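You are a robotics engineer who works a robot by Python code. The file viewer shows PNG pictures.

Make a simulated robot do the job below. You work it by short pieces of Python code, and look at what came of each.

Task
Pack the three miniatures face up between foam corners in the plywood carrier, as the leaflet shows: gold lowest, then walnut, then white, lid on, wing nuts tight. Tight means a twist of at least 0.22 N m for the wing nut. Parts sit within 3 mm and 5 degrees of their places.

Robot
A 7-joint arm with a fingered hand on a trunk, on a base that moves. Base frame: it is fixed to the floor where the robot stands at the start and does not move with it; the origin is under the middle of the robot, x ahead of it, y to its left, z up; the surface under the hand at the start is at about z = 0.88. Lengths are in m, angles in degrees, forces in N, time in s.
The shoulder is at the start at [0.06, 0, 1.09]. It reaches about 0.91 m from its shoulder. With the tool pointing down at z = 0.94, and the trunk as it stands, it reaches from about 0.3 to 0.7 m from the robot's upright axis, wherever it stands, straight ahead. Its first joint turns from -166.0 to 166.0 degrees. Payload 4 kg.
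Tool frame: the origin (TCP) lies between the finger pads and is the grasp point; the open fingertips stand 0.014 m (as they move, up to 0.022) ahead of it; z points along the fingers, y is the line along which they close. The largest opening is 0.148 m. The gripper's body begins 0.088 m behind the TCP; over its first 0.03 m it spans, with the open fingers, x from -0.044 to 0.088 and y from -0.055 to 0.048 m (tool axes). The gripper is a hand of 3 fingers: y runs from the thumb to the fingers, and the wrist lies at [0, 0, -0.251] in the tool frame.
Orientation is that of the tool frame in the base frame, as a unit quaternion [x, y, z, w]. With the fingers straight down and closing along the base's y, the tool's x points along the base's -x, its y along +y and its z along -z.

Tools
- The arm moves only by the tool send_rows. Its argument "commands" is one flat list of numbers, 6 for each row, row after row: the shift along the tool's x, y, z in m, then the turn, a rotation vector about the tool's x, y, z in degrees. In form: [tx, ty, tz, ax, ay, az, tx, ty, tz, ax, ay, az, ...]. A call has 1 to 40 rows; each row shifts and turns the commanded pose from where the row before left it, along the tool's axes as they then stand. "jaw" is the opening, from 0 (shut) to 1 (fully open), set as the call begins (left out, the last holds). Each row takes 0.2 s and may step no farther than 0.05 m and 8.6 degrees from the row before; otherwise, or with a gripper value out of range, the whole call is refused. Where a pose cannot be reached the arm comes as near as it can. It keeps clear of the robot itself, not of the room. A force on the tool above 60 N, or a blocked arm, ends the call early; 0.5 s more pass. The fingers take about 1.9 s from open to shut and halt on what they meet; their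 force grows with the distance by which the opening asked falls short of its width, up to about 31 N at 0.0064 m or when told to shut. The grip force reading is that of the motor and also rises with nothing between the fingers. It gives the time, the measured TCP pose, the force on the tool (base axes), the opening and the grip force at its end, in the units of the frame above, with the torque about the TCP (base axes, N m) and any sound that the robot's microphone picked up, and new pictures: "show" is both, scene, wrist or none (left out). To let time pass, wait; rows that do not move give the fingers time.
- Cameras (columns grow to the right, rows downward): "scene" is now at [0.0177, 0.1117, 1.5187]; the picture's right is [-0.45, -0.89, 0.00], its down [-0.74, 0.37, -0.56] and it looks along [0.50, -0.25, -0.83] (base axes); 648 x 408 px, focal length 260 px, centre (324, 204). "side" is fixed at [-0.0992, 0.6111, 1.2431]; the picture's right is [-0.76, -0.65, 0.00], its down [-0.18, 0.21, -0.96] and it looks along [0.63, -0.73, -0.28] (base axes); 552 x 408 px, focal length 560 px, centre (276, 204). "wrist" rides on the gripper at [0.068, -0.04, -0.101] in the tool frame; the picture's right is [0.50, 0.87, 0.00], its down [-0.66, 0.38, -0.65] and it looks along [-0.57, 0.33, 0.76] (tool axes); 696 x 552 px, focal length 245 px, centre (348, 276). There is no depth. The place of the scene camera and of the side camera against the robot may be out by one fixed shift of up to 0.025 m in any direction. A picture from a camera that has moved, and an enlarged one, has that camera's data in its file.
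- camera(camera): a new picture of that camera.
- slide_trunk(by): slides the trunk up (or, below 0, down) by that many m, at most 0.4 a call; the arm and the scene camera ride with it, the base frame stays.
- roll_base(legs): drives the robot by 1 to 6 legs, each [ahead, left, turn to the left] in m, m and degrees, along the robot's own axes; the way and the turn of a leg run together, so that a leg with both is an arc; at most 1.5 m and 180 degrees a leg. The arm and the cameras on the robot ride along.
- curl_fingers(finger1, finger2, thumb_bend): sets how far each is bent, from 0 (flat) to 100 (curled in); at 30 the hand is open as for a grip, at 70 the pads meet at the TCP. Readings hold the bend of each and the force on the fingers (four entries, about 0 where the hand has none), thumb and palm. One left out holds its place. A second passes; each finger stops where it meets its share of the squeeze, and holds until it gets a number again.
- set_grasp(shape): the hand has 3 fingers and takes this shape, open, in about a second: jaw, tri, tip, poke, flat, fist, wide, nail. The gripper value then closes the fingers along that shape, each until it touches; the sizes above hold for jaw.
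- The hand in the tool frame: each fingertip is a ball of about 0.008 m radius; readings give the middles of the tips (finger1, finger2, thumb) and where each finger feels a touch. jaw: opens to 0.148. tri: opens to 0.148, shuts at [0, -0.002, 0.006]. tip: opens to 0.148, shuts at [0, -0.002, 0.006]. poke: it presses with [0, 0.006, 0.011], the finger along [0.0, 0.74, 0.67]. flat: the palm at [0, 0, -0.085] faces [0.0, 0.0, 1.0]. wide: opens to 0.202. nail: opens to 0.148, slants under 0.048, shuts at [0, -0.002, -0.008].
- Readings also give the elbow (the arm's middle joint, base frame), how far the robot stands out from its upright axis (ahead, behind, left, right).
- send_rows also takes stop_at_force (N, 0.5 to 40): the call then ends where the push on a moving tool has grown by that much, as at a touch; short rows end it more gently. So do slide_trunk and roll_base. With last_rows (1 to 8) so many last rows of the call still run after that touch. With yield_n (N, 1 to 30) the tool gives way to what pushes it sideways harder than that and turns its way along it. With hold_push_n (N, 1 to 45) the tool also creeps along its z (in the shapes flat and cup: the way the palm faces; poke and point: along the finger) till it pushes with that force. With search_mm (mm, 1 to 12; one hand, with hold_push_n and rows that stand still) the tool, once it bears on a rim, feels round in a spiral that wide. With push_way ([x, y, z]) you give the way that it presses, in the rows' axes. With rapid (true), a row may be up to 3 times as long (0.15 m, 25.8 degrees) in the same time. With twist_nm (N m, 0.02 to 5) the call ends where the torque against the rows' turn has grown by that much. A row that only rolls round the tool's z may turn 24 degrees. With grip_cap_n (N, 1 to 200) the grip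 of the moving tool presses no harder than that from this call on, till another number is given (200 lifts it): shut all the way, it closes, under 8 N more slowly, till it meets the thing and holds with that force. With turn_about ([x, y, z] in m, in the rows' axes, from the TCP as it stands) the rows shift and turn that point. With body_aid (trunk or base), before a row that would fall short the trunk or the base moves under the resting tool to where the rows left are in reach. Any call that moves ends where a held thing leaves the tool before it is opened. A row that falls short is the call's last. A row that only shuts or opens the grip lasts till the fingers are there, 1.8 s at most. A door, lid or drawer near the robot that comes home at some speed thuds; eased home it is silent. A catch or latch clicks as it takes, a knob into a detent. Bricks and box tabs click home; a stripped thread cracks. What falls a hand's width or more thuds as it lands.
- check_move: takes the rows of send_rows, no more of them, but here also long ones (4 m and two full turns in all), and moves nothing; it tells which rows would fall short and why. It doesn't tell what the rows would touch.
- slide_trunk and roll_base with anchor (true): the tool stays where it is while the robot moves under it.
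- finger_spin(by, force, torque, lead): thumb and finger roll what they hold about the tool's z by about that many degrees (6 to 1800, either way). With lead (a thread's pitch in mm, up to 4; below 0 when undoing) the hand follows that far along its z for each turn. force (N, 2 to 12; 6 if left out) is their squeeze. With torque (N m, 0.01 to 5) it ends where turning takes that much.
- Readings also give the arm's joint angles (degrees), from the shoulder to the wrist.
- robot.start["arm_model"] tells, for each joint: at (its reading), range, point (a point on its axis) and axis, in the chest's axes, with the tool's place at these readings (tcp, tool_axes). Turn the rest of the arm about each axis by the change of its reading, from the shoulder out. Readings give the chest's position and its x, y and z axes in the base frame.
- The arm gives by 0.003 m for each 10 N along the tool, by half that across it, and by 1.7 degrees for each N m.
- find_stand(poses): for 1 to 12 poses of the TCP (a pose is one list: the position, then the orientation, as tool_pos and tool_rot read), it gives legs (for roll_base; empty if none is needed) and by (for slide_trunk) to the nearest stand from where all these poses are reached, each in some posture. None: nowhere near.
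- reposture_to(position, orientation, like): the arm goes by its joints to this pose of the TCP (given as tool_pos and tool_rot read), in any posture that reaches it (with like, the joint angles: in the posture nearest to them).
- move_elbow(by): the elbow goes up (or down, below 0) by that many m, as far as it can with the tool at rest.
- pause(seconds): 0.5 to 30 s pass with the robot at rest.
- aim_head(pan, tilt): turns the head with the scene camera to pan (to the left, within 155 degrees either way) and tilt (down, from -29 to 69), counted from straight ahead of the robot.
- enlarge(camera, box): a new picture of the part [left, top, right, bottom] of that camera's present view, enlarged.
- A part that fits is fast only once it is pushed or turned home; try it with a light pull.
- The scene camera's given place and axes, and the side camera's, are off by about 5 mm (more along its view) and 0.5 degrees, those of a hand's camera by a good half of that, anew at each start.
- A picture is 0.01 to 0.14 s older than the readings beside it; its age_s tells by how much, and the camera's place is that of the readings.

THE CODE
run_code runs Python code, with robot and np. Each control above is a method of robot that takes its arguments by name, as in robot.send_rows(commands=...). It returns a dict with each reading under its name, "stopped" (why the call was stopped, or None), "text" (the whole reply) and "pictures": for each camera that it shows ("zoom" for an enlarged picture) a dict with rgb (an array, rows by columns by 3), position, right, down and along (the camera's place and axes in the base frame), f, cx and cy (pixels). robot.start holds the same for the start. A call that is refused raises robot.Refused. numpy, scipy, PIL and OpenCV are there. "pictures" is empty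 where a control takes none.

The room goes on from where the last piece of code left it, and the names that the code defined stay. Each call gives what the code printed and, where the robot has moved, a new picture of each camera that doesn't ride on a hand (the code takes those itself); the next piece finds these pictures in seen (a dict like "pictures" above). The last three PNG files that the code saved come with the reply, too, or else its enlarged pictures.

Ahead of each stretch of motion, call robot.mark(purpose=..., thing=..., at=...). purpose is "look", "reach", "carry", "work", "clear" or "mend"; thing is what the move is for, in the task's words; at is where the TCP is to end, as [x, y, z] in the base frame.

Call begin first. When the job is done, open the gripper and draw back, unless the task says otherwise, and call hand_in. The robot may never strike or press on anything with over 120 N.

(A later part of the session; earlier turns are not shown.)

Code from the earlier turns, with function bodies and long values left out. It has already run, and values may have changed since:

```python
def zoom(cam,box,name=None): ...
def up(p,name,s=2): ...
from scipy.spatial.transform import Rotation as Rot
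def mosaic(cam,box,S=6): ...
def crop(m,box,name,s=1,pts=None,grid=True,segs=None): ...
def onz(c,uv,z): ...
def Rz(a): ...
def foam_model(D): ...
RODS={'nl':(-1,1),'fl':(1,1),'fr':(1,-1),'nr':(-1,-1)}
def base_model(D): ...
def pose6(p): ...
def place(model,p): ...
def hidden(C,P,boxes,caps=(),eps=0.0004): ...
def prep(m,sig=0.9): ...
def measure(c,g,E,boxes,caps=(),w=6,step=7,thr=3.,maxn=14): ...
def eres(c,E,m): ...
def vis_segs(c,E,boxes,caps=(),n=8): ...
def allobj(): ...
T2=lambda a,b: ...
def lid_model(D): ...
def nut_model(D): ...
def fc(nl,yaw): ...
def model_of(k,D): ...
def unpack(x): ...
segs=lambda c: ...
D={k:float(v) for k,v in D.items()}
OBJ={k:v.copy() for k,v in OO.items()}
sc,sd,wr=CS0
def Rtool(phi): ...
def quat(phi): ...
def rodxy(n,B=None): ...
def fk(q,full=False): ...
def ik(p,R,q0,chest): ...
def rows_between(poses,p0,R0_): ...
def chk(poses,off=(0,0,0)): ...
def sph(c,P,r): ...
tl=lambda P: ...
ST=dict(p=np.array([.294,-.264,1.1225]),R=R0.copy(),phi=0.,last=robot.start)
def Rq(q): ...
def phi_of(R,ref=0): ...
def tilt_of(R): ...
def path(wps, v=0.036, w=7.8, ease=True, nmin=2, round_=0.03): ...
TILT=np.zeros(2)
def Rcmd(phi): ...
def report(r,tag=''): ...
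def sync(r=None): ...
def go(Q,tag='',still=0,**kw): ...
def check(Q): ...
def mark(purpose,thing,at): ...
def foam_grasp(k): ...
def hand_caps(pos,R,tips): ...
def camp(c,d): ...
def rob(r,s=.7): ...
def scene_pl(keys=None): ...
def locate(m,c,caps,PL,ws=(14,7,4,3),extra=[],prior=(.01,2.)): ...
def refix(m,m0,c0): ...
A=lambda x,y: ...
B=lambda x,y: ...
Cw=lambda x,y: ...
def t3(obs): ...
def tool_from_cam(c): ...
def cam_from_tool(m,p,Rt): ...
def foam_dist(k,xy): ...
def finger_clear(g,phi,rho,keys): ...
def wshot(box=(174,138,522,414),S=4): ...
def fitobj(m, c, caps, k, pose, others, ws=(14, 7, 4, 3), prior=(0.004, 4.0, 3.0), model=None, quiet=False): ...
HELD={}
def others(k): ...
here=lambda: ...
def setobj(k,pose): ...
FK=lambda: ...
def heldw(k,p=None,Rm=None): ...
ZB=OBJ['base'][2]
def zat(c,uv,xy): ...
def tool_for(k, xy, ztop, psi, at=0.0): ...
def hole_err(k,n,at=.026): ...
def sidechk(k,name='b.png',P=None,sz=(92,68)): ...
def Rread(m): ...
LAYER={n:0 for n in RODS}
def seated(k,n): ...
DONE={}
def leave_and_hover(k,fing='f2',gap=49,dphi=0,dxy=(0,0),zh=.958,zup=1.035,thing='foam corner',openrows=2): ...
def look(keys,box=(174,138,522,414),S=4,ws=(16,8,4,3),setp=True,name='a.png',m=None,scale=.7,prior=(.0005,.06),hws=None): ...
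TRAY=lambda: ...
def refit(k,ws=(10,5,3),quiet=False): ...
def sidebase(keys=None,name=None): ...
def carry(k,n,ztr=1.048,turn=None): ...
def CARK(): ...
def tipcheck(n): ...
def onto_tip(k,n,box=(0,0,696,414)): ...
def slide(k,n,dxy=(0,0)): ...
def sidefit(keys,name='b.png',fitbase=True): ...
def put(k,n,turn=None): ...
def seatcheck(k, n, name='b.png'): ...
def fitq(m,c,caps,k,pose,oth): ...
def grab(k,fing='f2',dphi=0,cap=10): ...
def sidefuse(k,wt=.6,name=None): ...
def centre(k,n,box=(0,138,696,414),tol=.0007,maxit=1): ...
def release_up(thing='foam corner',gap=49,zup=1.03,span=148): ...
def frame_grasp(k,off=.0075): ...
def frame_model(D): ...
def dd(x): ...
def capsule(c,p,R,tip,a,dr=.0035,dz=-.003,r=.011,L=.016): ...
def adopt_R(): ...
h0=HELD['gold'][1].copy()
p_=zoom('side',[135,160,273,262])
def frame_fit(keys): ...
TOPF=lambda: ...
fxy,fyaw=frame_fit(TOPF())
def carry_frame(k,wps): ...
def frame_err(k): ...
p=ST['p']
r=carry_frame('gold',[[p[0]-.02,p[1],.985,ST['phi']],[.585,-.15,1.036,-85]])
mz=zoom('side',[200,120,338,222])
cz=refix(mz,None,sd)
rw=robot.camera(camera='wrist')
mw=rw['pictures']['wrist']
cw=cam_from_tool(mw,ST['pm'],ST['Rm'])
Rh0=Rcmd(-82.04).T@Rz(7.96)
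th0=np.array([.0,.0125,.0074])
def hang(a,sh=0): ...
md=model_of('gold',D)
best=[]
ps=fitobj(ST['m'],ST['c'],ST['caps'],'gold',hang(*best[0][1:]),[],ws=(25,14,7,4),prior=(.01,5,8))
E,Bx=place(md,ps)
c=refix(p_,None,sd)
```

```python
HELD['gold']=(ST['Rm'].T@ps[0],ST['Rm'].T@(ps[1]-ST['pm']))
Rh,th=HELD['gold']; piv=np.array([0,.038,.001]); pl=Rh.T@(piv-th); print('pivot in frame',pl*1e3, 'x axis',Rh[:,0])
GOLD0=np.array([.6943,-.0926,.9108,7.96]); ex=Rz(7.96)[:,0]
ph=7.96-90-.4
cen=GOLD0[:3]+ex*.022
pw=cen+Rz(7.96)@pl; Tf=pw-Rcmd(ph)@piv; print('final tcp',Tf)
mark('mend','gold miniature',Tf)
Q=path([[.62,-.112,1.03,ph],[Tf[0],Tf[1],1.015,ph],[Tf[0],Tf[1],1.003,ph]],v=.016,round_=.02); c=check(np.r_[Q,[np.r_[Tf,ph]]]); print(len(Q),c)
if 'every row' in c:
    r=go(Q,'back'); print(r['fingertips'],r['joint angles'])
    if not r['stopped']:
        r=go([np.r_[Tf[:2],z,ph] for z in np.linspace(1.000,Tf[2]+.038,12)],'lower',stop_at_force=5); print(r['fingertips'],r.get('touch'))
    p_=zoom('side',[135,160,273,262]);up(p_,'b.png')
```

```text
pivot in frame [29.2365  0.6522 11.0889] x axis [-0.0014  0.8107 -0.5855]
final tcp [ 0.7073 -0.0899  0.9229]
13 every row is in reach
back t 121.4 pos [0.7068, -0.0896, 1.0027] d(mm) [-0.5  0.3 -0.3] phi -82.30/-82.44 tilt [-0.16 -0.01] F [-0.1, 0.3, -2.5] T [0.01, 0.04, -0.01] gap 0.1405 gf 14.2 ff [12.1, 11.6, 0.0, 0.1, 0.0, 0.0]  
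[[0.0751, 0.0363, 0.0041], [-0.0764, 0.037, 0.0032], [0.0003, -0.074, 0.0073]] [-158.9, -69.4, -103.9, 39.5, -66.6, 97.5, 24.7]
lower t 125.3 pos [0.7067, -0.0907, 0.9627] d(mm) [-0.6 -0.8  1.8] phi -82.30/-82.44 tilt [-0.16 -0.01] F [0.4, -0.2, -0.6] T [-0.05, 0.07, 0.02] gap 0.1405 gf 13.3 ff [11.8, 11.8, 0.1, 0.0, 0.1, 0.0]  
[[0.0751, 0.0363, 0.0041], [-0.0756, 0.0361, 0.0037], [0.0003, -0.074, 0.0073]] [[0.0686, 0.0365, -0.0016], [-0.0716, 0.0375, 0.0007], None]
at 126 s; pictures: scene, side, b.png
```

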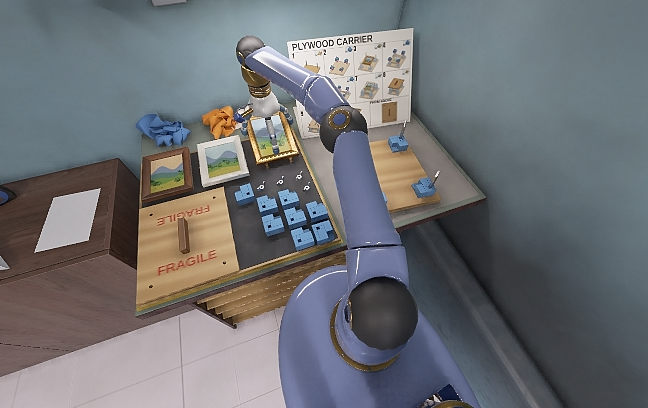

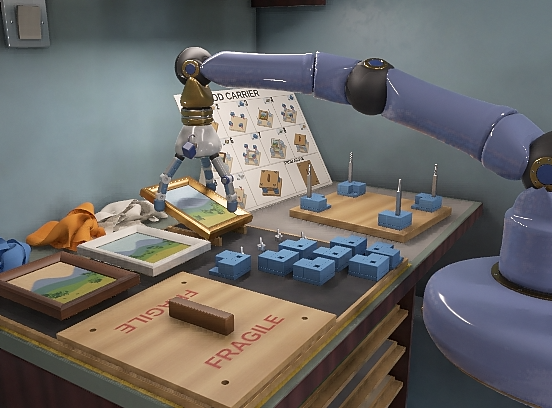

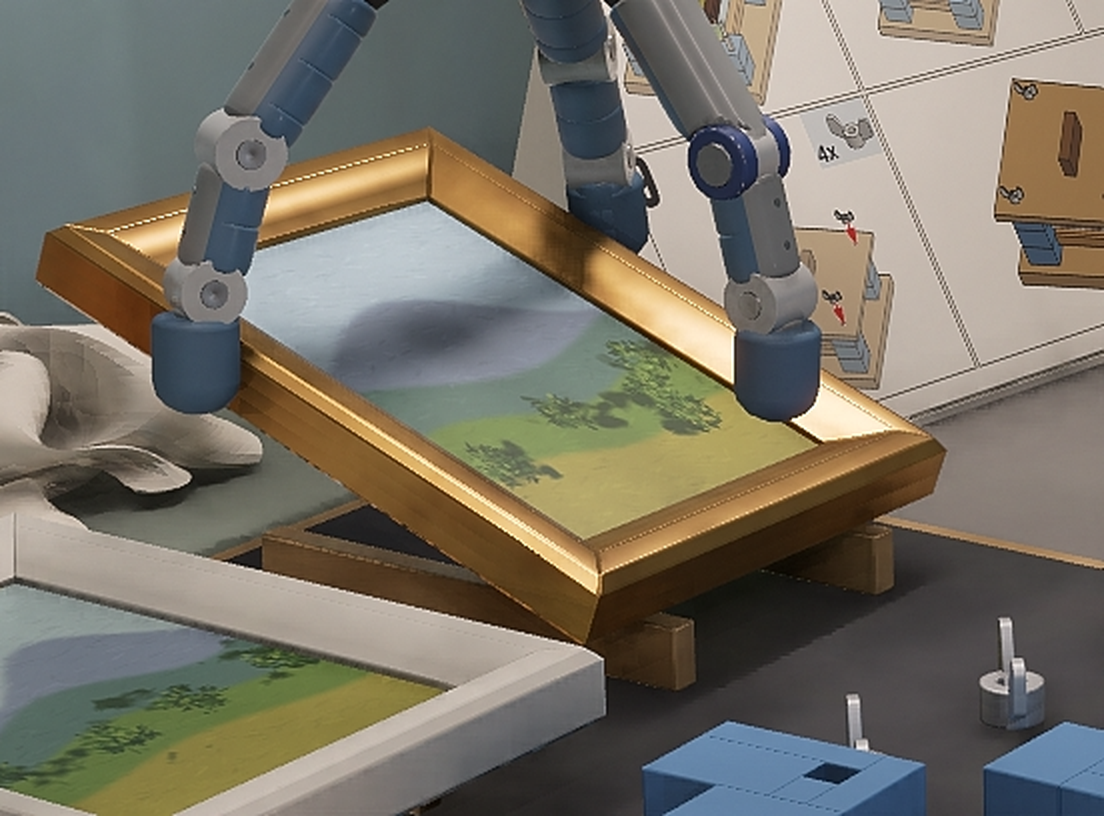

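```python
print(ST['last']['bend'])
r=robot.curl_fingers(thumb_bend=8); report(r,'thumb out'); print(r['fingertips'],r['bend'],r.get('touch'),r['shape'])
```

```text
[30.0, 28.0, 32.0]
thumb out t 129.5 pos [0.7069, -0.0905, 0.9626] d(mm) [-0.4 -0.6  1.7] phi -82.30/-82.44 tilt [-0.16 -0.01] F [-0.1, -0.2, 0.4] T [-0.06, 0.07, 0.0] gap 0.141 gf 5.8 ff [6.5, 6.5, 0.0, 0.1, 0.1, 0.1]  
[[0.0765, 0.0346, 0.0038], [-0.0773, 0.0361, 0.0034], [0.0006, -0.101, -0.0058]] [29.0, 28.0, 9.0] [[0.0695, 0.0357, -0.0021], [-0.0714, 0.0357, 0.0009], None] fingers
at 129 s; pictures: scene, side
```

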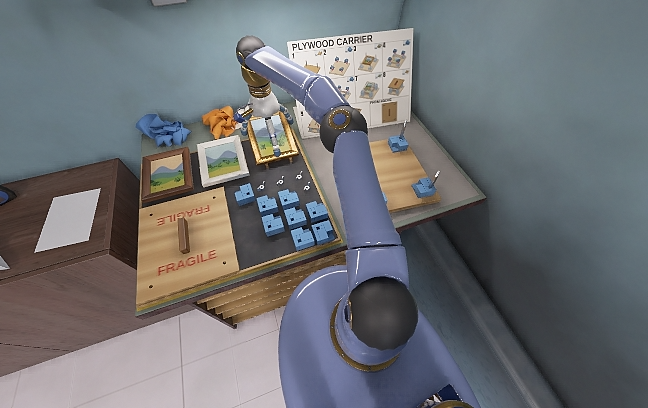

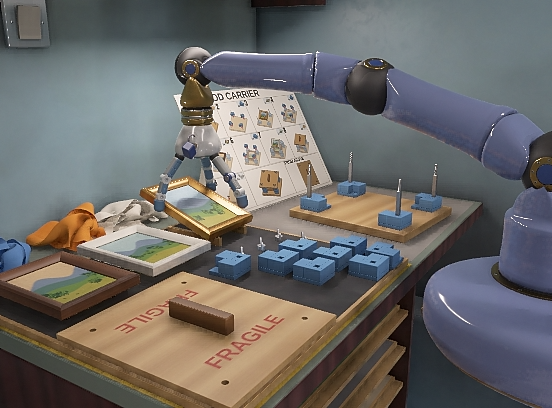

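```python
r=go([np.r_[Tf[:2],z,ph] for z in np.linspace(ST['p'][2]-.003,Tf[2]-.002,11)],'lower',stop_at_force=4); print(r['fingertips'],r.get('touch'))
if r['stopped']: ST['p'][2]=r['tool_pos'][2]
HELD.pop('gold'); OBJ['gold']=np.r_[cen,7.96]
look(['white','base','F4','N1','N2'],box=(0,0,696,414),name=None)
ps=fitobj(ST['m'],ST['c'],ST['caps'],'gold',pose6(OBJ['gold']),[],ws=(40,25,14,7,4),prior=(.01,5,3)); print(ps[1],np.degrees(Rot.from_matrix(ps[0]).as_rotvec()))
E,Bx=place(md,ps); crop(ST['m'],[0,0,9999,9999],'a.png',.5,segs=vis_segs(ST['c'],E,Bx,ST['caps']),grid=False)
p_=zoom('side',[135,160,273,262]);up(p_,'b.png')
```

```text
lower t 132.0 pos [0.7061, -0.0896, 0.9234] d(mm) [-1.2  0.3  2.5] phi -82.46/-82.44 tilt [-0.47 -0.19] F [-0.7, 0.2, 1.9] T [-0.22, -0.14, -0.02] gap 0.141 gf 5.8 ff [6.1, 6.5, 0.1, 0.0, 0.0, 0.0]  
[[0.0751, 0.0353, 0.0038], [-0.0773, 0.0361, 0.0034], [0.0006, -0.101, -0.0058]] [[0.07, 0.0351, -0.001], [-0.0707, 0.0365, 0.0013], None]
 locate n 26 inl 0.96 med 0.16 d [-0.03  0.54 -0.13] [-0.02 -0.01 -0.01] sd [0.21 0.15 0.13] [0.058 0.046 0.038]
 tool [ 0.7056 -0.0897  0.9229] vs cmd [-1.68  0.11  1.97] vs read [-0.   0.6 -0.2] phi -82.30/-82.44 tilt [-0.48 -0.21]
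 fit gold n 83 inl 0.82 d [-3.79 -0.29  0.34] [-0.1  -0.06  0.6 ] sd [0.05 0.03 0.06] [0.08 0.09 0.04]
[ 0.7123 -0.0898  0.9111] [-0.1025 -0.0495  8.5609]
at 132 s; pictures: scene, side, a.png, b.png
```

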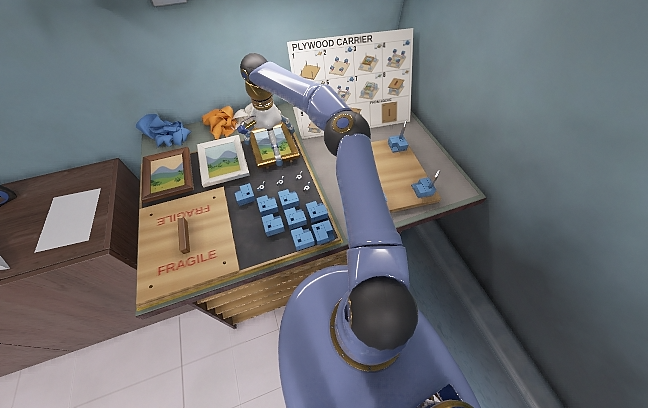

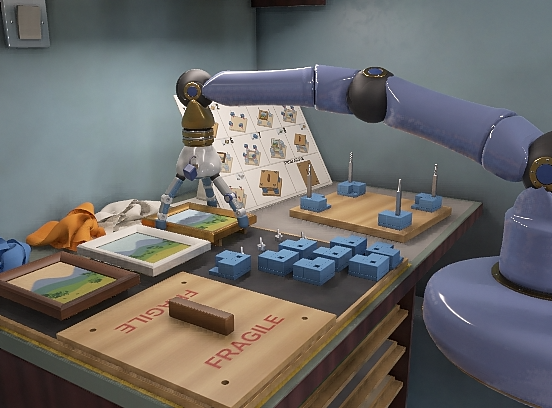

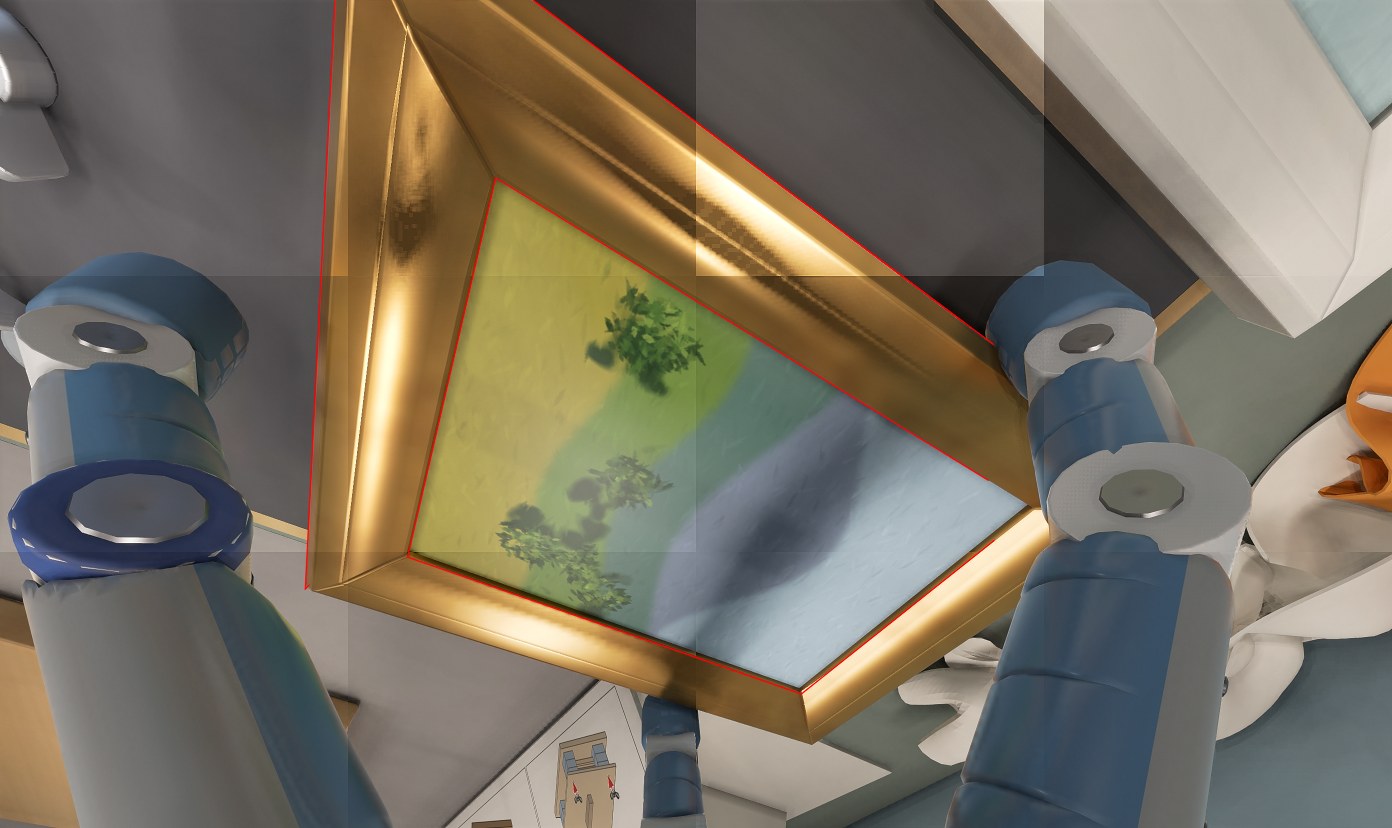

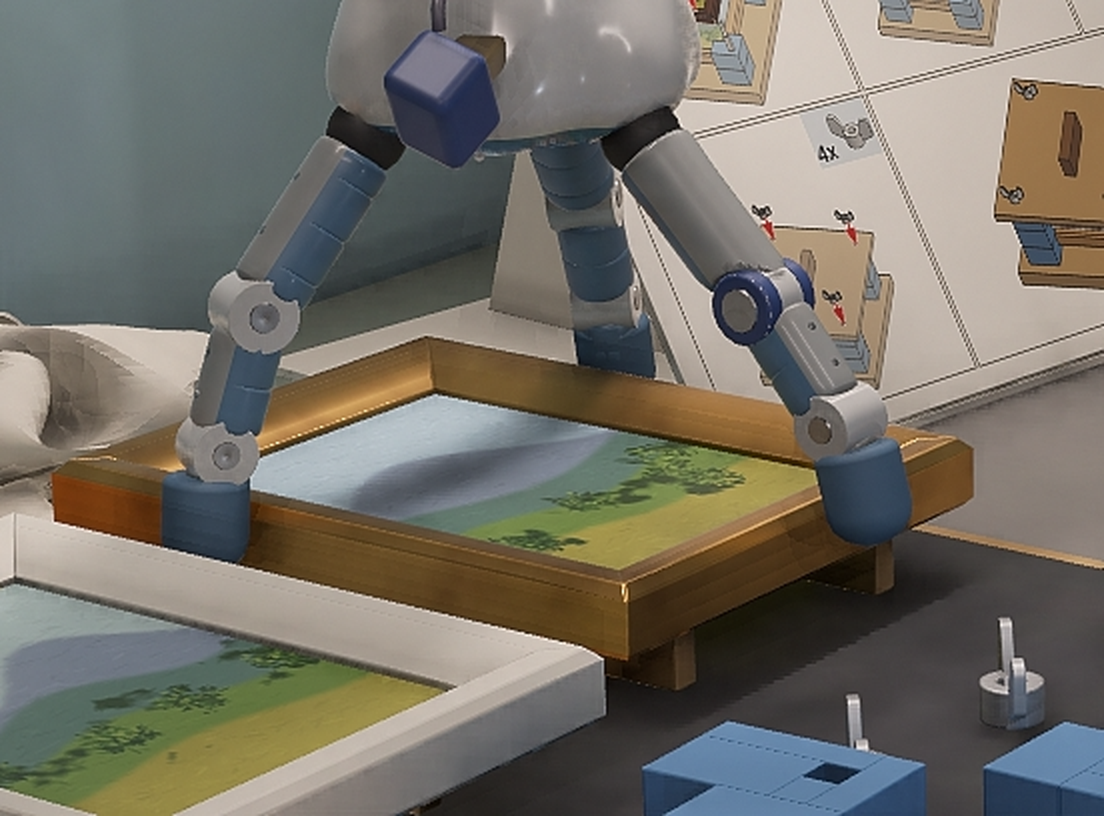

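```python
OBJ['gold']=np.r_[ps[1][:2],.9108,8.56]
r=robot.curl_fingers(finger1=18,finger2=18); report(r,'ease'); print(r['fingertips'],r['bend'])
g,ph=frame_grasp('gold',.042); ZG=.9165
if min(abs(r['fingertips'][0][0]),abs(r['fingertips'][1][0]))>.0795:
    r=go(path([[*g,ZG,ph]],v=.008),'slide back',stop_at_force=3); print(r['fingertips'],r['bend'])
    look(['gold','white','base','F4','N1','N2'],box=(0,0,696,414),scale=.5)
```

```text
ease t 133.1 pos [0.7071, -0.0884, 0.9213] d(mm) [ 1.5  1.3 -1.6] phi -82.30/-82.44 tilt [-0.24 -0.1 ] F [0.1, 0.1, 0.0] T [0.04, 0.0, -0.03] gap 0.1596 gf 0.1 ff [0.0, 0.0, 0.1, 0.0, 0.0, 0.1]  
[[0.0828, 0.0462, -0.0005], [-0.0828, 0.0472, -0.001], [-0.001, -0.1057, -0.0088]] [18.0, 18.0, 5.0]
slide back t 135.4 pos [0.6721, -0.0963, 0.9161] d(mm) [ 1.3 -0.2 -0.4] phi -81.40/-81.44 tilt [-0.09  0.07] F [0.0, 1.1, -0.3] T [-0.01, 0.0, 0.01] gap 0.1598 gf 0.0 ff [0.0, 0.0, 0.0, 0.0, 0.1, 0.0]  
[[0.0831, 0.0472, -0.0024], [-0.0828, 0.048, -0.0002], [-0.001, -0.1057, -0.0088]] [18.0, 18.0, 5.0]
 locate n 164 inl 0.60 med 0.82 d [-0.59  0.47 -0.23] [ 0.09 -0.05 -0.04] sd [0.07 0.08 0.05] [0.034 0.025 0.019]
 tool [ 0.6717 -0.0961  0.915 ] vs cmd [ 0.9  -0.05 -1.51] vs read [-0.4  0.4 -0.1] phi -81.51/-81.44 tilt [-0.07 -0.05]
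at 135 s; pictures: scene, side, a.png
```

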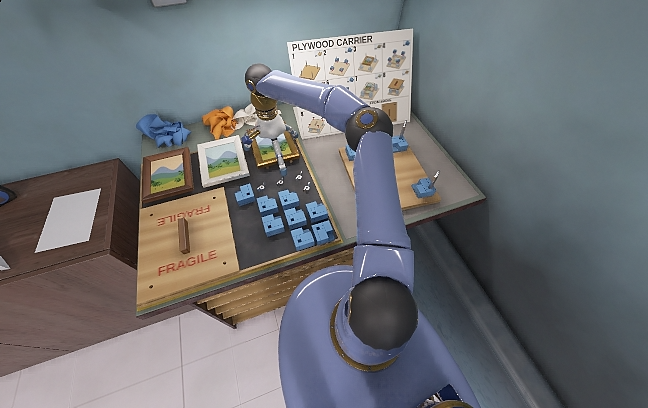

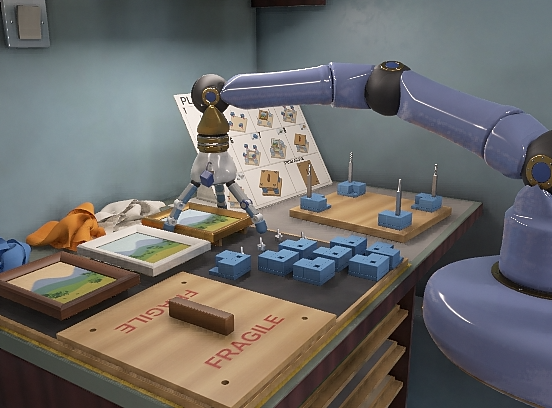

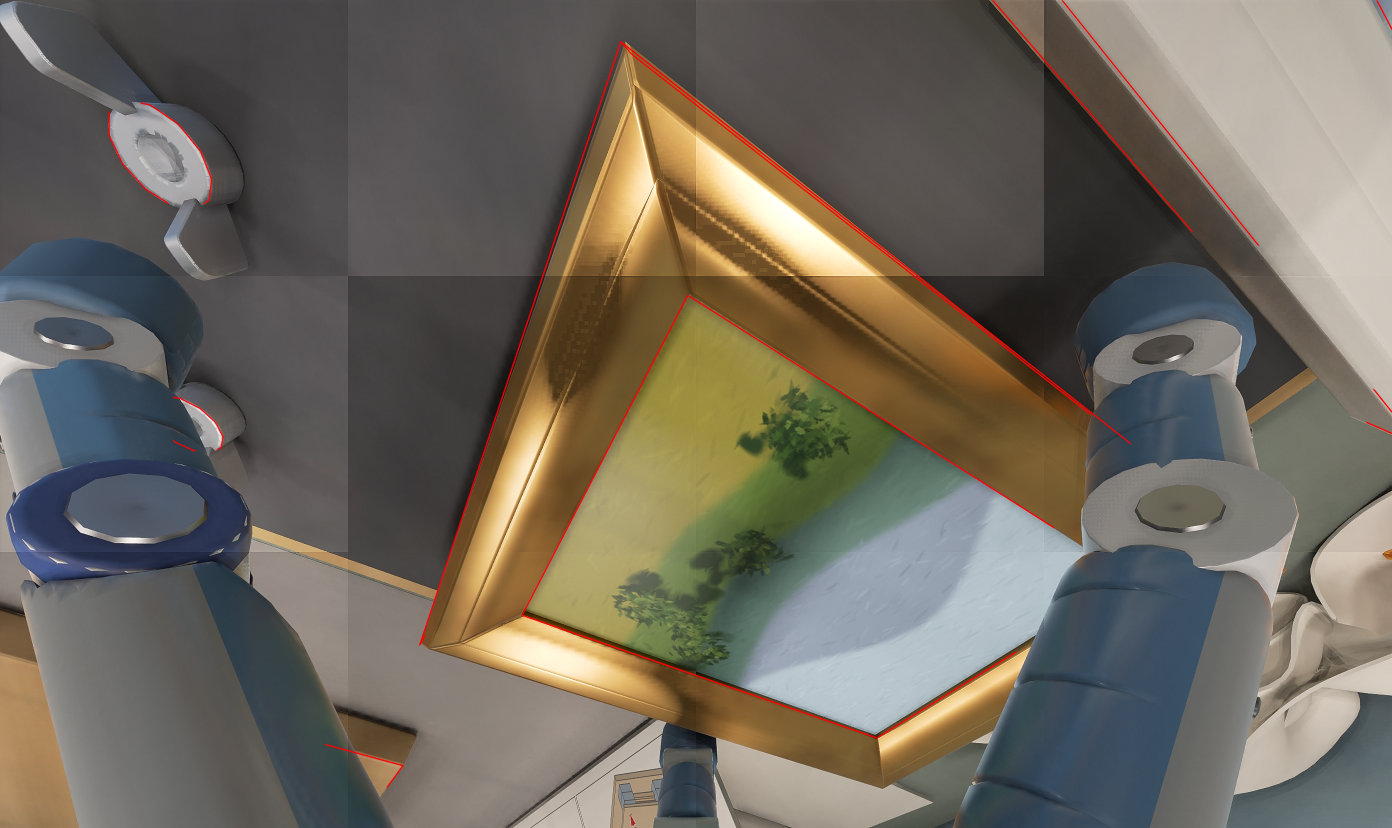

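```python
r=robot.curl_fingers(finger1=60,finger2=60,thumb_bend=38); report(r,'close'); print(r['fingertips'],r['bend'],r.get('touch'))
R_,t_=pose6(OBJ['gold']); HELD['gold']=(ST['Rm'].T@R_,ST['Rm'].T@(t_-ST['pm']))
look(['white','base','F4','N1','N2'],box=(0,0,696,414),scale=.5,ws=(25,12,6,3)); print(heldw('gold')[:3],HELD['gold'][1])
```

```text
close t 136.5 pos [0.6725, -0.0964, 0.9166] d(mm) [ 0.8 -0.3  1.6] phi -81.40/-81.44 tilt [-0.07 -0.09] F [1.4, -0.7, 1.2] T [0.05, -0.06, -0.04] gap 0.1447 gf 6.3 ff [6.0, 6.3, 0.1, 0.0, 0.0, 0.0]  
[[0.0786, 0.0424, 0.0021], [-0.0783, 0.0431, 0.0028], [-0.0004, -0.0966, -0.0013]] [24.0, 24.0, 14.0] [[0.0702, 0.0426, -0.0079], [-0.0693, 0.0418, -0.007], None]
 fit gold n 74 inl 0.91 d [-1.95  0.07 -1.53] [ 0.6   0.16 -0.41] sd [0.02 0.04 0.09] [0.11 0.08 0.03]
 locate n 88 inl 0.59 med 0.79 d [-0.43  0.43 -0.27] [-0.01 -0.08 -0.  ] sd [0.16 0.13 0.07] [0.058 0.042 0.03 ]
 tool [ 0.6722 -0.0961  0.9153] vs cmd [0.53 0.05 0.35] vs read [-0.3  0.6 -0.3] phi -81.47/-81.44 tilt [ 0.02 -0.09]
(array([ 0.7109, -0.0897,  0.9097]), np.float64(8.187825069195746), array([0.6897, 0.1312])) [0.0006 0.0392 0.0057]
at 137 s; pictures: scene, side, a.png
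```

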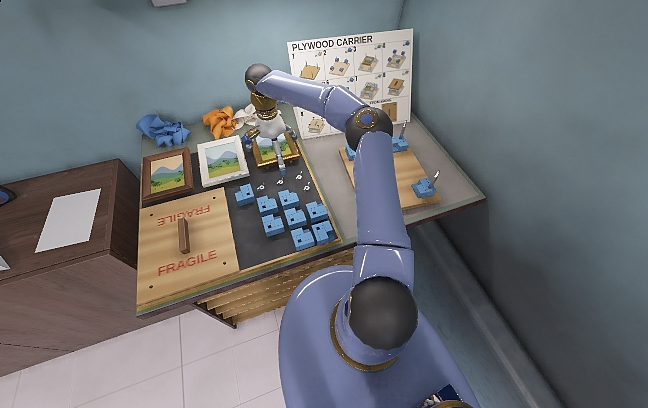

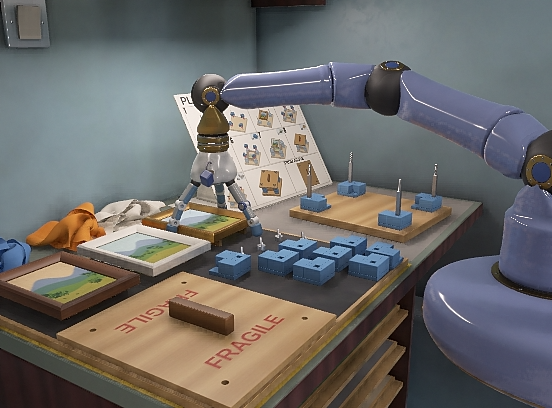

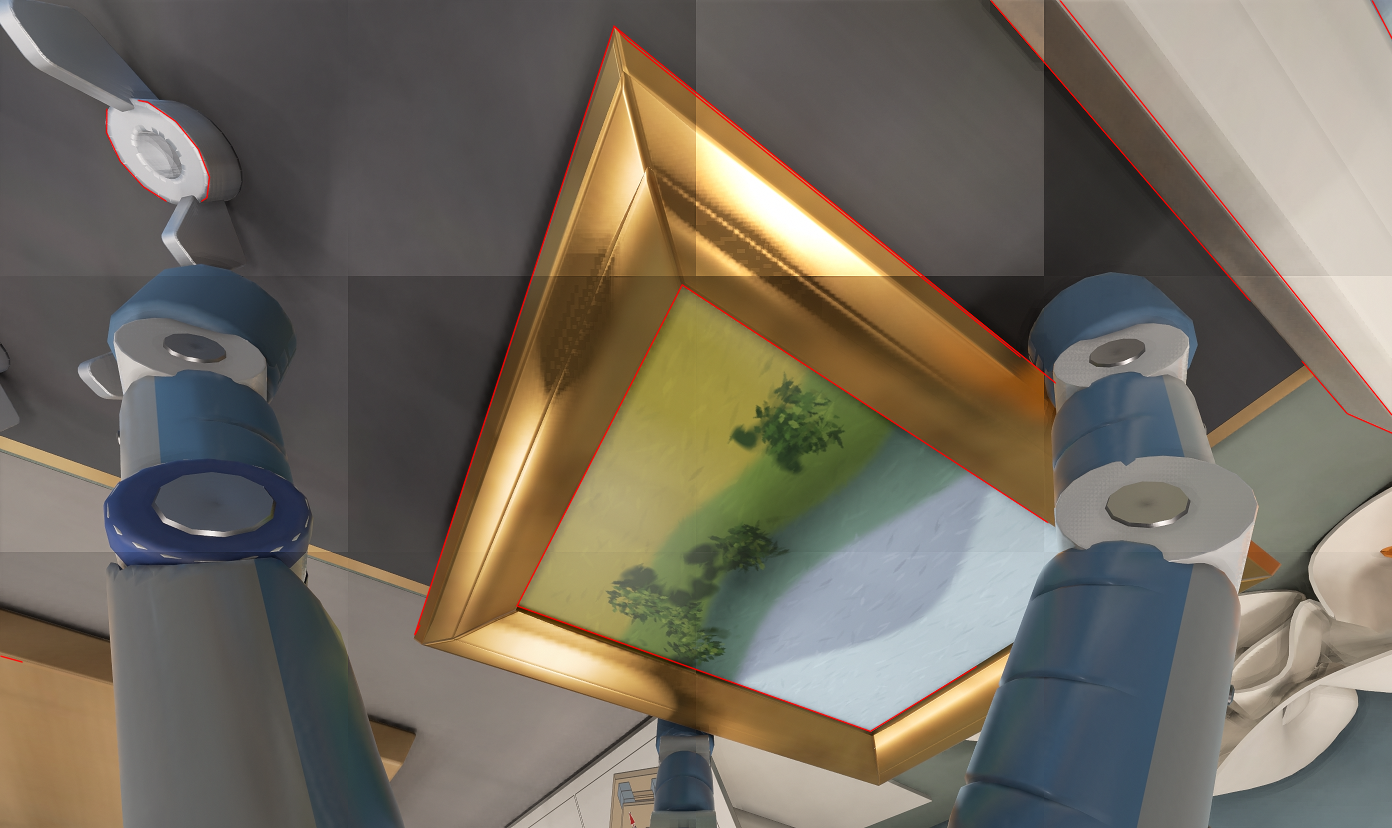

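```python
r=go([here()]*3,'firm',grip_cap_n=26); print(r['fingertips'],r['bend'],r.get('touch'),r['shape'])
```

```text
firm t 137.2 pos [0.6724, -0.0963, 0.9166] d(mm) [ 0.2 -0.2  1.3] phi -81.40/-81.44 tilt [-0.07 -0.09] F [1.6, -0.2, 1.7] T [0.05, -0.06, -0.02] gap 0.1403 gf 5.9 ff [5.8, 6.3, 0.1, 0.0, 0.0, 0.1]  
[[0.0786, 0.0424, 0.0021], [-0.0779, 0.0434, 0.0022], [-0.0002, -0.0914, 0.0018]] [24.0, 25.0, 13.0] [[0.0698, 0.0413, -0.0082], [-0.0698, 0.0417, -0.0069], None] fingers
at 137 s; pictures: scene, side
```

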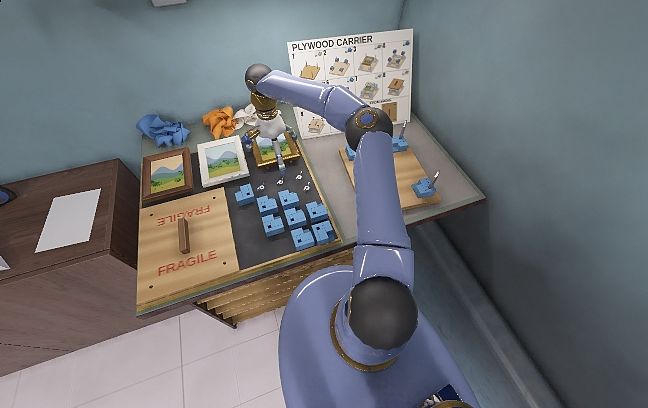

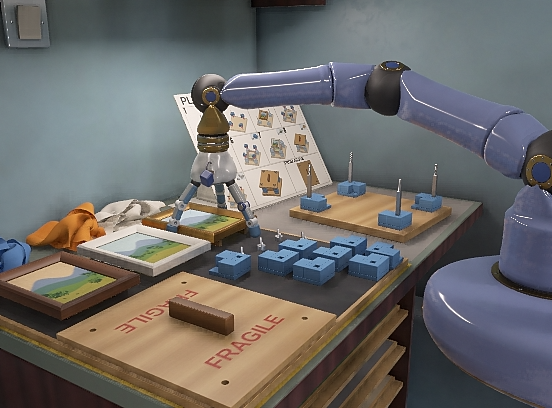

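```python
r=go([here()],'close',jaw=0,grip_cap_n=14); print(r['fingertips'],r['bend'],r.get('touch'),r['shape'])
```

```text
close t 137.9 pos [0.672, -0.0963, 0.9162] d(mm) [-0.2 -0.2  0.9] phi -81.40/-81.44 tilt [-0.09  0.07] F [0.0, -0.5, 0.6] T [0.02, -0.02, -0.02] gap 0.1583 gf 0.0 ff [2.1, 2.4, 0.0, 0.1, 0.0, 0.0]  
[[0.0798, 0.0443, 0.0008], [-0.078, 0.0435, 0.0021], [0.0002, -0.0821, 0.007]] [23.0, 24.0, 19.0] [[0.0698, 0.0432, -0.008], [-0.0699, 0.0419, -0.0083], None] wide
at 138 s; pictures: scene, side
```

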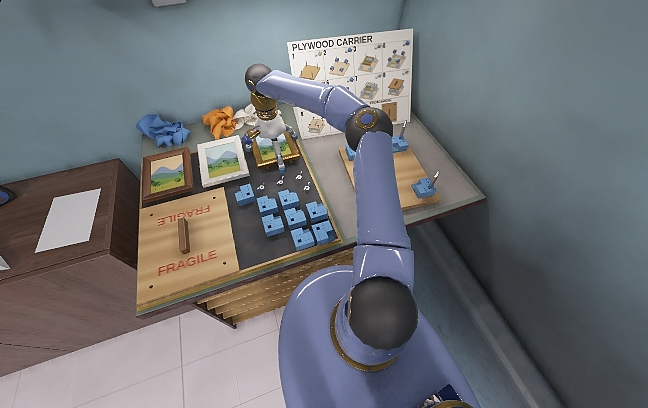

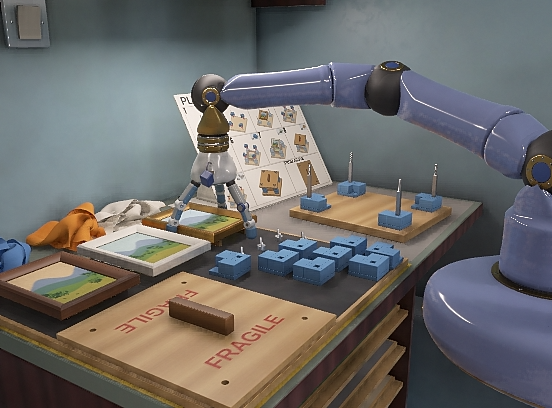

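```python
r=go([here()]*5,'closing'); print(r['fingertips'],r['bend'],r.get('touch'),r['shape'])
```

```text
closing t 141.3 pos [0.672, -0.0977, 0.9152] d(mm) [-0.2 -1.6 -0.1] phi -81.40/-81.44 tilt [-0.24 -0.1 ] F [2.4, 0.2, 2.2] T [-0.01, -0.12, 0.0] gap 0.1461 gf 13.9 ff [14.1, 14.1, 0.1, 0.0, 0.0, 0.0]  
[[0.0762, 0.0366, 0.0041], [-0.0761, 0.0372, 0.003], [0.0002, -0.0662, 0.0105]] [28.0, 28.0, 32.0] [[0.0706, 0.0369, -0.0067], [-0.0694, 0.0369, -0.0069], None] wide
at 142 s; pictures: scene, side
```

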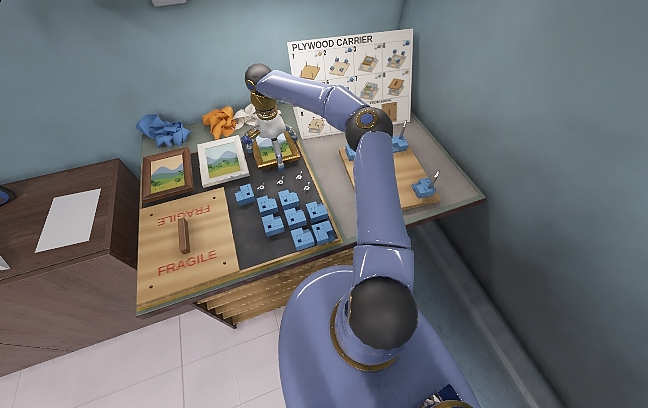

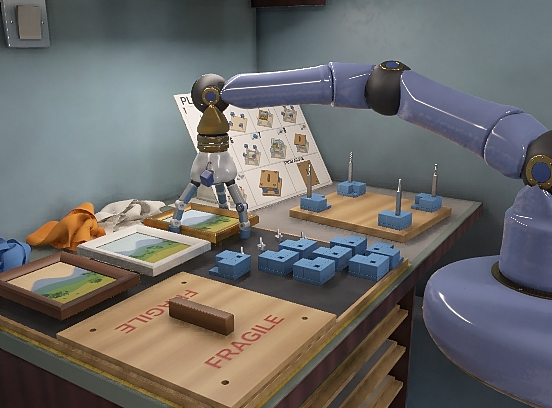

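```python
mark('carry','gold miniature',[OBJ['base'][0]-.035,OBJ['base'][1],.913])
p=ST['p'].copy()
r=go([np.r_[p[:2],z,ST['phi']] for z in (p[2]+.003,p[2]+.009,p[2]+.017,p[2]+.024,p[2]+.028)],'lift'); print(r['fingertips'],r.get('touch'))
HELD['gold']=(HELD['gold'][0],HELD['gold'][1]+[0,-.005,.002])
look(['white','base','F4','N1','N2'],box=(0,0,696,414),S=3,scale=.65,ws=(25,12,6,3)); print(heldw('gold')[:3],HELD['gold'][1])
```

```text
lift t 143.7 pos [0.6733, -0.0966, 0.9422] d(mm) [ 1.1 -0.5 -1.1] phi -81.40/-81.44 tilt [-0.19  0.31] F [0.1, 0.8, -2.1] T [-0.03, 0.04, 0.02] gap 0.1416 gf 14.4 ff [14.6, 14.6, 0.0, 0.1, 0.0, 0.1]  
[[0.0777, 0.0359, 0.0017], [-0.0761, 0.0347, 0.0039], [0.0002, -0.0662, 0.0105]] [[0.0697, 0.0356, -0.0061], [-0.0696, 0.0355, -0.0054], None]
 fit gold n 65 inl 0.97 d [-2.12 -0.32  1.17] [-0.46  3.43 -0.06] sd [0.03 0.05 0.1 ] [0.13 0.09 0.04]
 locate n 86 inl 0.86 med 0.60 d [-0.69  0.2   0.68] [-0.04 -0.03 -0.04] sd [0.18 0.07 0.12] [0.044 0.03  0.039]
 tool [ 0.6719 -0.096   0.9427] vs cmd [-0.26  0.06 -0.66] vs read [-0.7  0.3  0.6] phi -81.42/-81.44 tilt [-0.04  0.22]
(array([ 0.7035, -0.0907,  0.936 ]), np.float64(8.179608381237486), array([0.1681, 3.8618])) [0.0006 0.032  0.0066]
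at 149 s; pictures: scene, side, a.png
```

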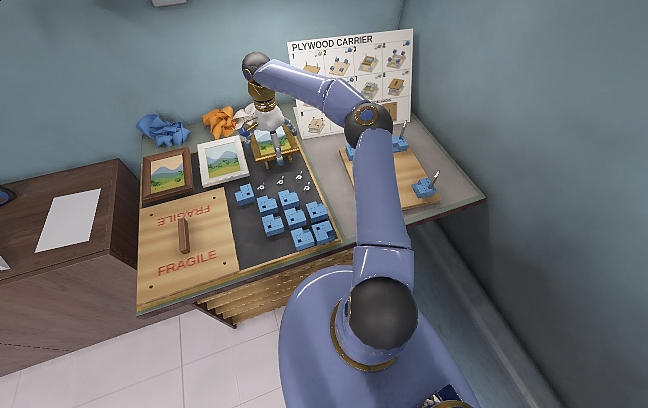

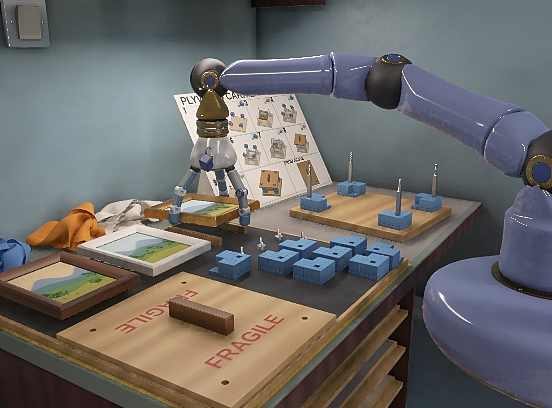

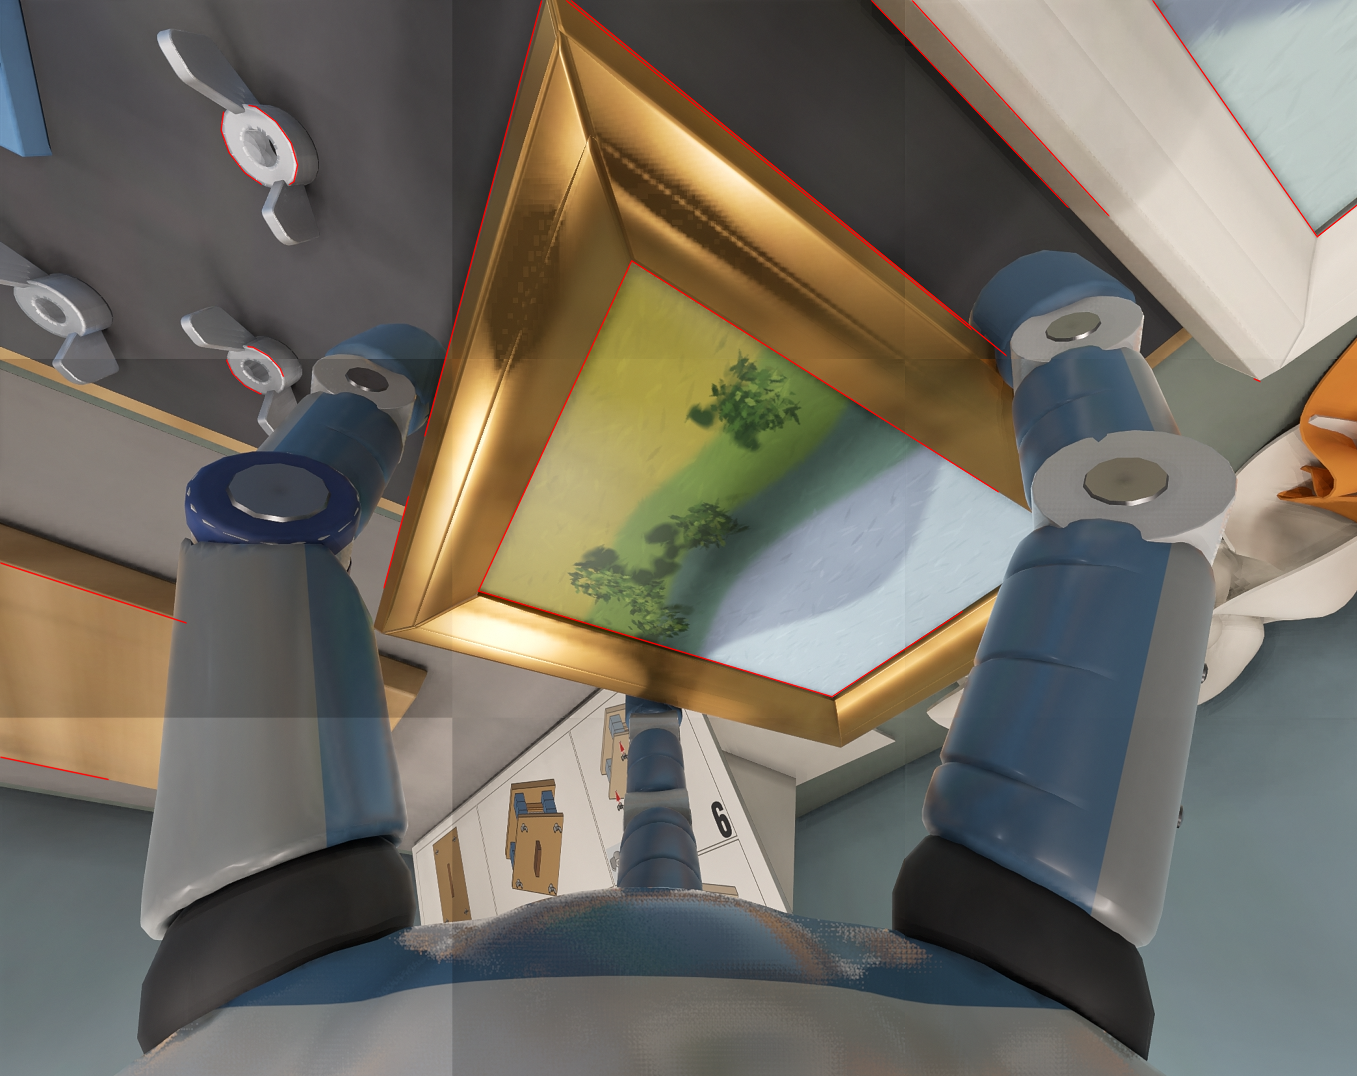

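```python
def go(Q,tag='',still=0,tilt=None,ramp=.7,**kw):
    global TILT
    Q=[np.array(q) for q in Q]; Q=Q+[Q[-1]]*still; r=None; t0=TILT.copy(); t1=t0 if tilt is None else np.array(tilt,float)
    N=len(Q); TT=[t0+(t1-t0)*min(1,(i+1)/max(1,ramp*N)) for i in range(N)]
    while Q:
        n=len(Q) if len(Q)<=40 else (len(Q)+1)//2
        part,Q=Q[:n],Q[n:]; tp,TT=TT[:n],TT[n:]
        poses=[(q[:3],Rot.from_rotvec(np.radians(np.r_[t,0])).as_matrix()@Rtool(q[3])) for q,t in zip(part,tp)]
        r=robot.send_rows(commands=rows_between(poses,ST['p'],ST['R']),**kw)
        ST['p']=np.array(part[-1][:3]);ST['R']=poses[-1][1];ST['phi']=float(part[-1][3]); TILT=tp[-1].copy()
        report(r,tag)
        if 'out of reach' in r['text']: print('OUT OF REACH'); r['stopped']='reach'
        if r['stopped']:
            ST['p']=np.array(r['tool_pos'])
            if np.degrees(Rot.from_matrix(Rq(r['tool_rot'])@ST['R'].T).magnitude())>1.0:
                ST['R']=Rq(r['tool_rot']); ST['phi']=phi_of(ST['R'],ST['phi']); TILT=tilt_of(ST['R'])
            break
    return r
def tool_full(k,xy,z,yaw,frac=1.):
    # commanded (x,y,z,phi),tilt that levels the held part and puts its origin at xy,z
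    tw,y0,tl_,Rw=heldw(k); dpsi=(yaw-y0+180)%360-180
    dR=Rz(dpsi)@Rot.from_rotvec(np.radians(np.r_[-tl_*frac,0])).as_matrix()
    Rc=dR@ST['R']; ph=phi_of(Rc,ST['phi']+dpsi); tl=np.degrees(Rot.from_matrix(Rc@Rtool(ph).T).as_rotvec())[:2]
    return np.r_[np.r_[xy,z]-dR@ST['Rm']@HELD[k][1],ph],tl
T,tl=tool_full('gold',fxy,ZB+.026+.014,fyaw,.5); p=ST['p']; print(T,tl)
Q=path([[p[0]-.02,p[1],.985,ST['phi']],[.56,-.15,1.044,-85],[T[0],T[1],1.044,T[3]],[T[0],T[1],.99,T[3]],T],v=.027,round_=.035); c=check(Q); print(len(Q),c)
if 'every row' in c:
    r=go(Q,'carry',tilt=tl); print(r['fingertips'],r['joint angles'])
    if not r['stopped']:
        r=robot.curl_fingers(thumb_bend=8); report(r,'thumb out'); print(r['fingertips'],r.get('touch'))
        look(['base']+TOPF(),box=(0,0,696,368),S=3,scale=.65,ws=(25,12,6,3)); frame_err('gold')
```

```text
[  0.4946  -0.437    0.9459 -86.907 ] [-0.2677 -1.9141]
23 every row is in reach
carry t 156.5 pos [0.4963, -0.4381, 0.9463] d(mm) [ 1.7 -1.1  0.4] phi -86.44/-86.91 tilt [-0.35 -1.87] F [-0.5, 0.3, -1.3] T [-0.04, 0.06, -0.01] gap 0.1416 gf 14.6 ff [14.6, 14.5, 0.0, 0.0, 0.0, 0.1]  
[[0.0777, 0.0359, 0.0017], [-0.0761, 0.0347, 0.0039], [0.0002, -0.0662, 0.0105]] [-83.1, -66.8, -90.1, 106.7, -68.8, 81.9, 20.1]
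thumb out t 158.1 pos [0.4968, -0.4377, 0.946] d(mm) [ 2.2 -0.7  0.1] phi -86.44/-86.91 tilt [-0.27 -1.79] F [-0.7, -0.9, 0.2] T [0.01, 0.05, -0.01] gap 0.1416 gf 6.7 ff [7.1, 7.0, 0.0, 0.1, 0.0, 0.0]  
[[0.0777, 0.0359, 0.0017], [-0.0766, 0.0351, 0.0037], [-0.0003, -0.1002, -0.0049]] [[0.0695, 0.0358, -0.0058], [-0.0701, 0.0352, -0.0046], None]
 fit gold n 71 inl 0.96 d [ 0.23  0.02 -0.87] [-0.03 -1.9  -0.01] sd [0.03 0.05 0.1 ] [0.13 0.09 0.05]
 locate n 152 inl 0.56 med 0.96 d [0.8  0.83 0.44] [0.01 0.07 0.04] sd [0.13 0.08 0.09] [0.047 0.028 0.03 ]
 tool [ 0.4973 -0.4372  0.9459] vs cmd [ 2.68 -0.25 -0.02] vs read [0.7 0.7 0.5] phi -86.60/-86.91 tilt [-0.36 -1.59]
 frame err [ 2.88 -0.08] yaw 0.26 tilt [0.15 0.13] bottom over base 39.0
at 158 s; pictures: scene, side, a.png
```

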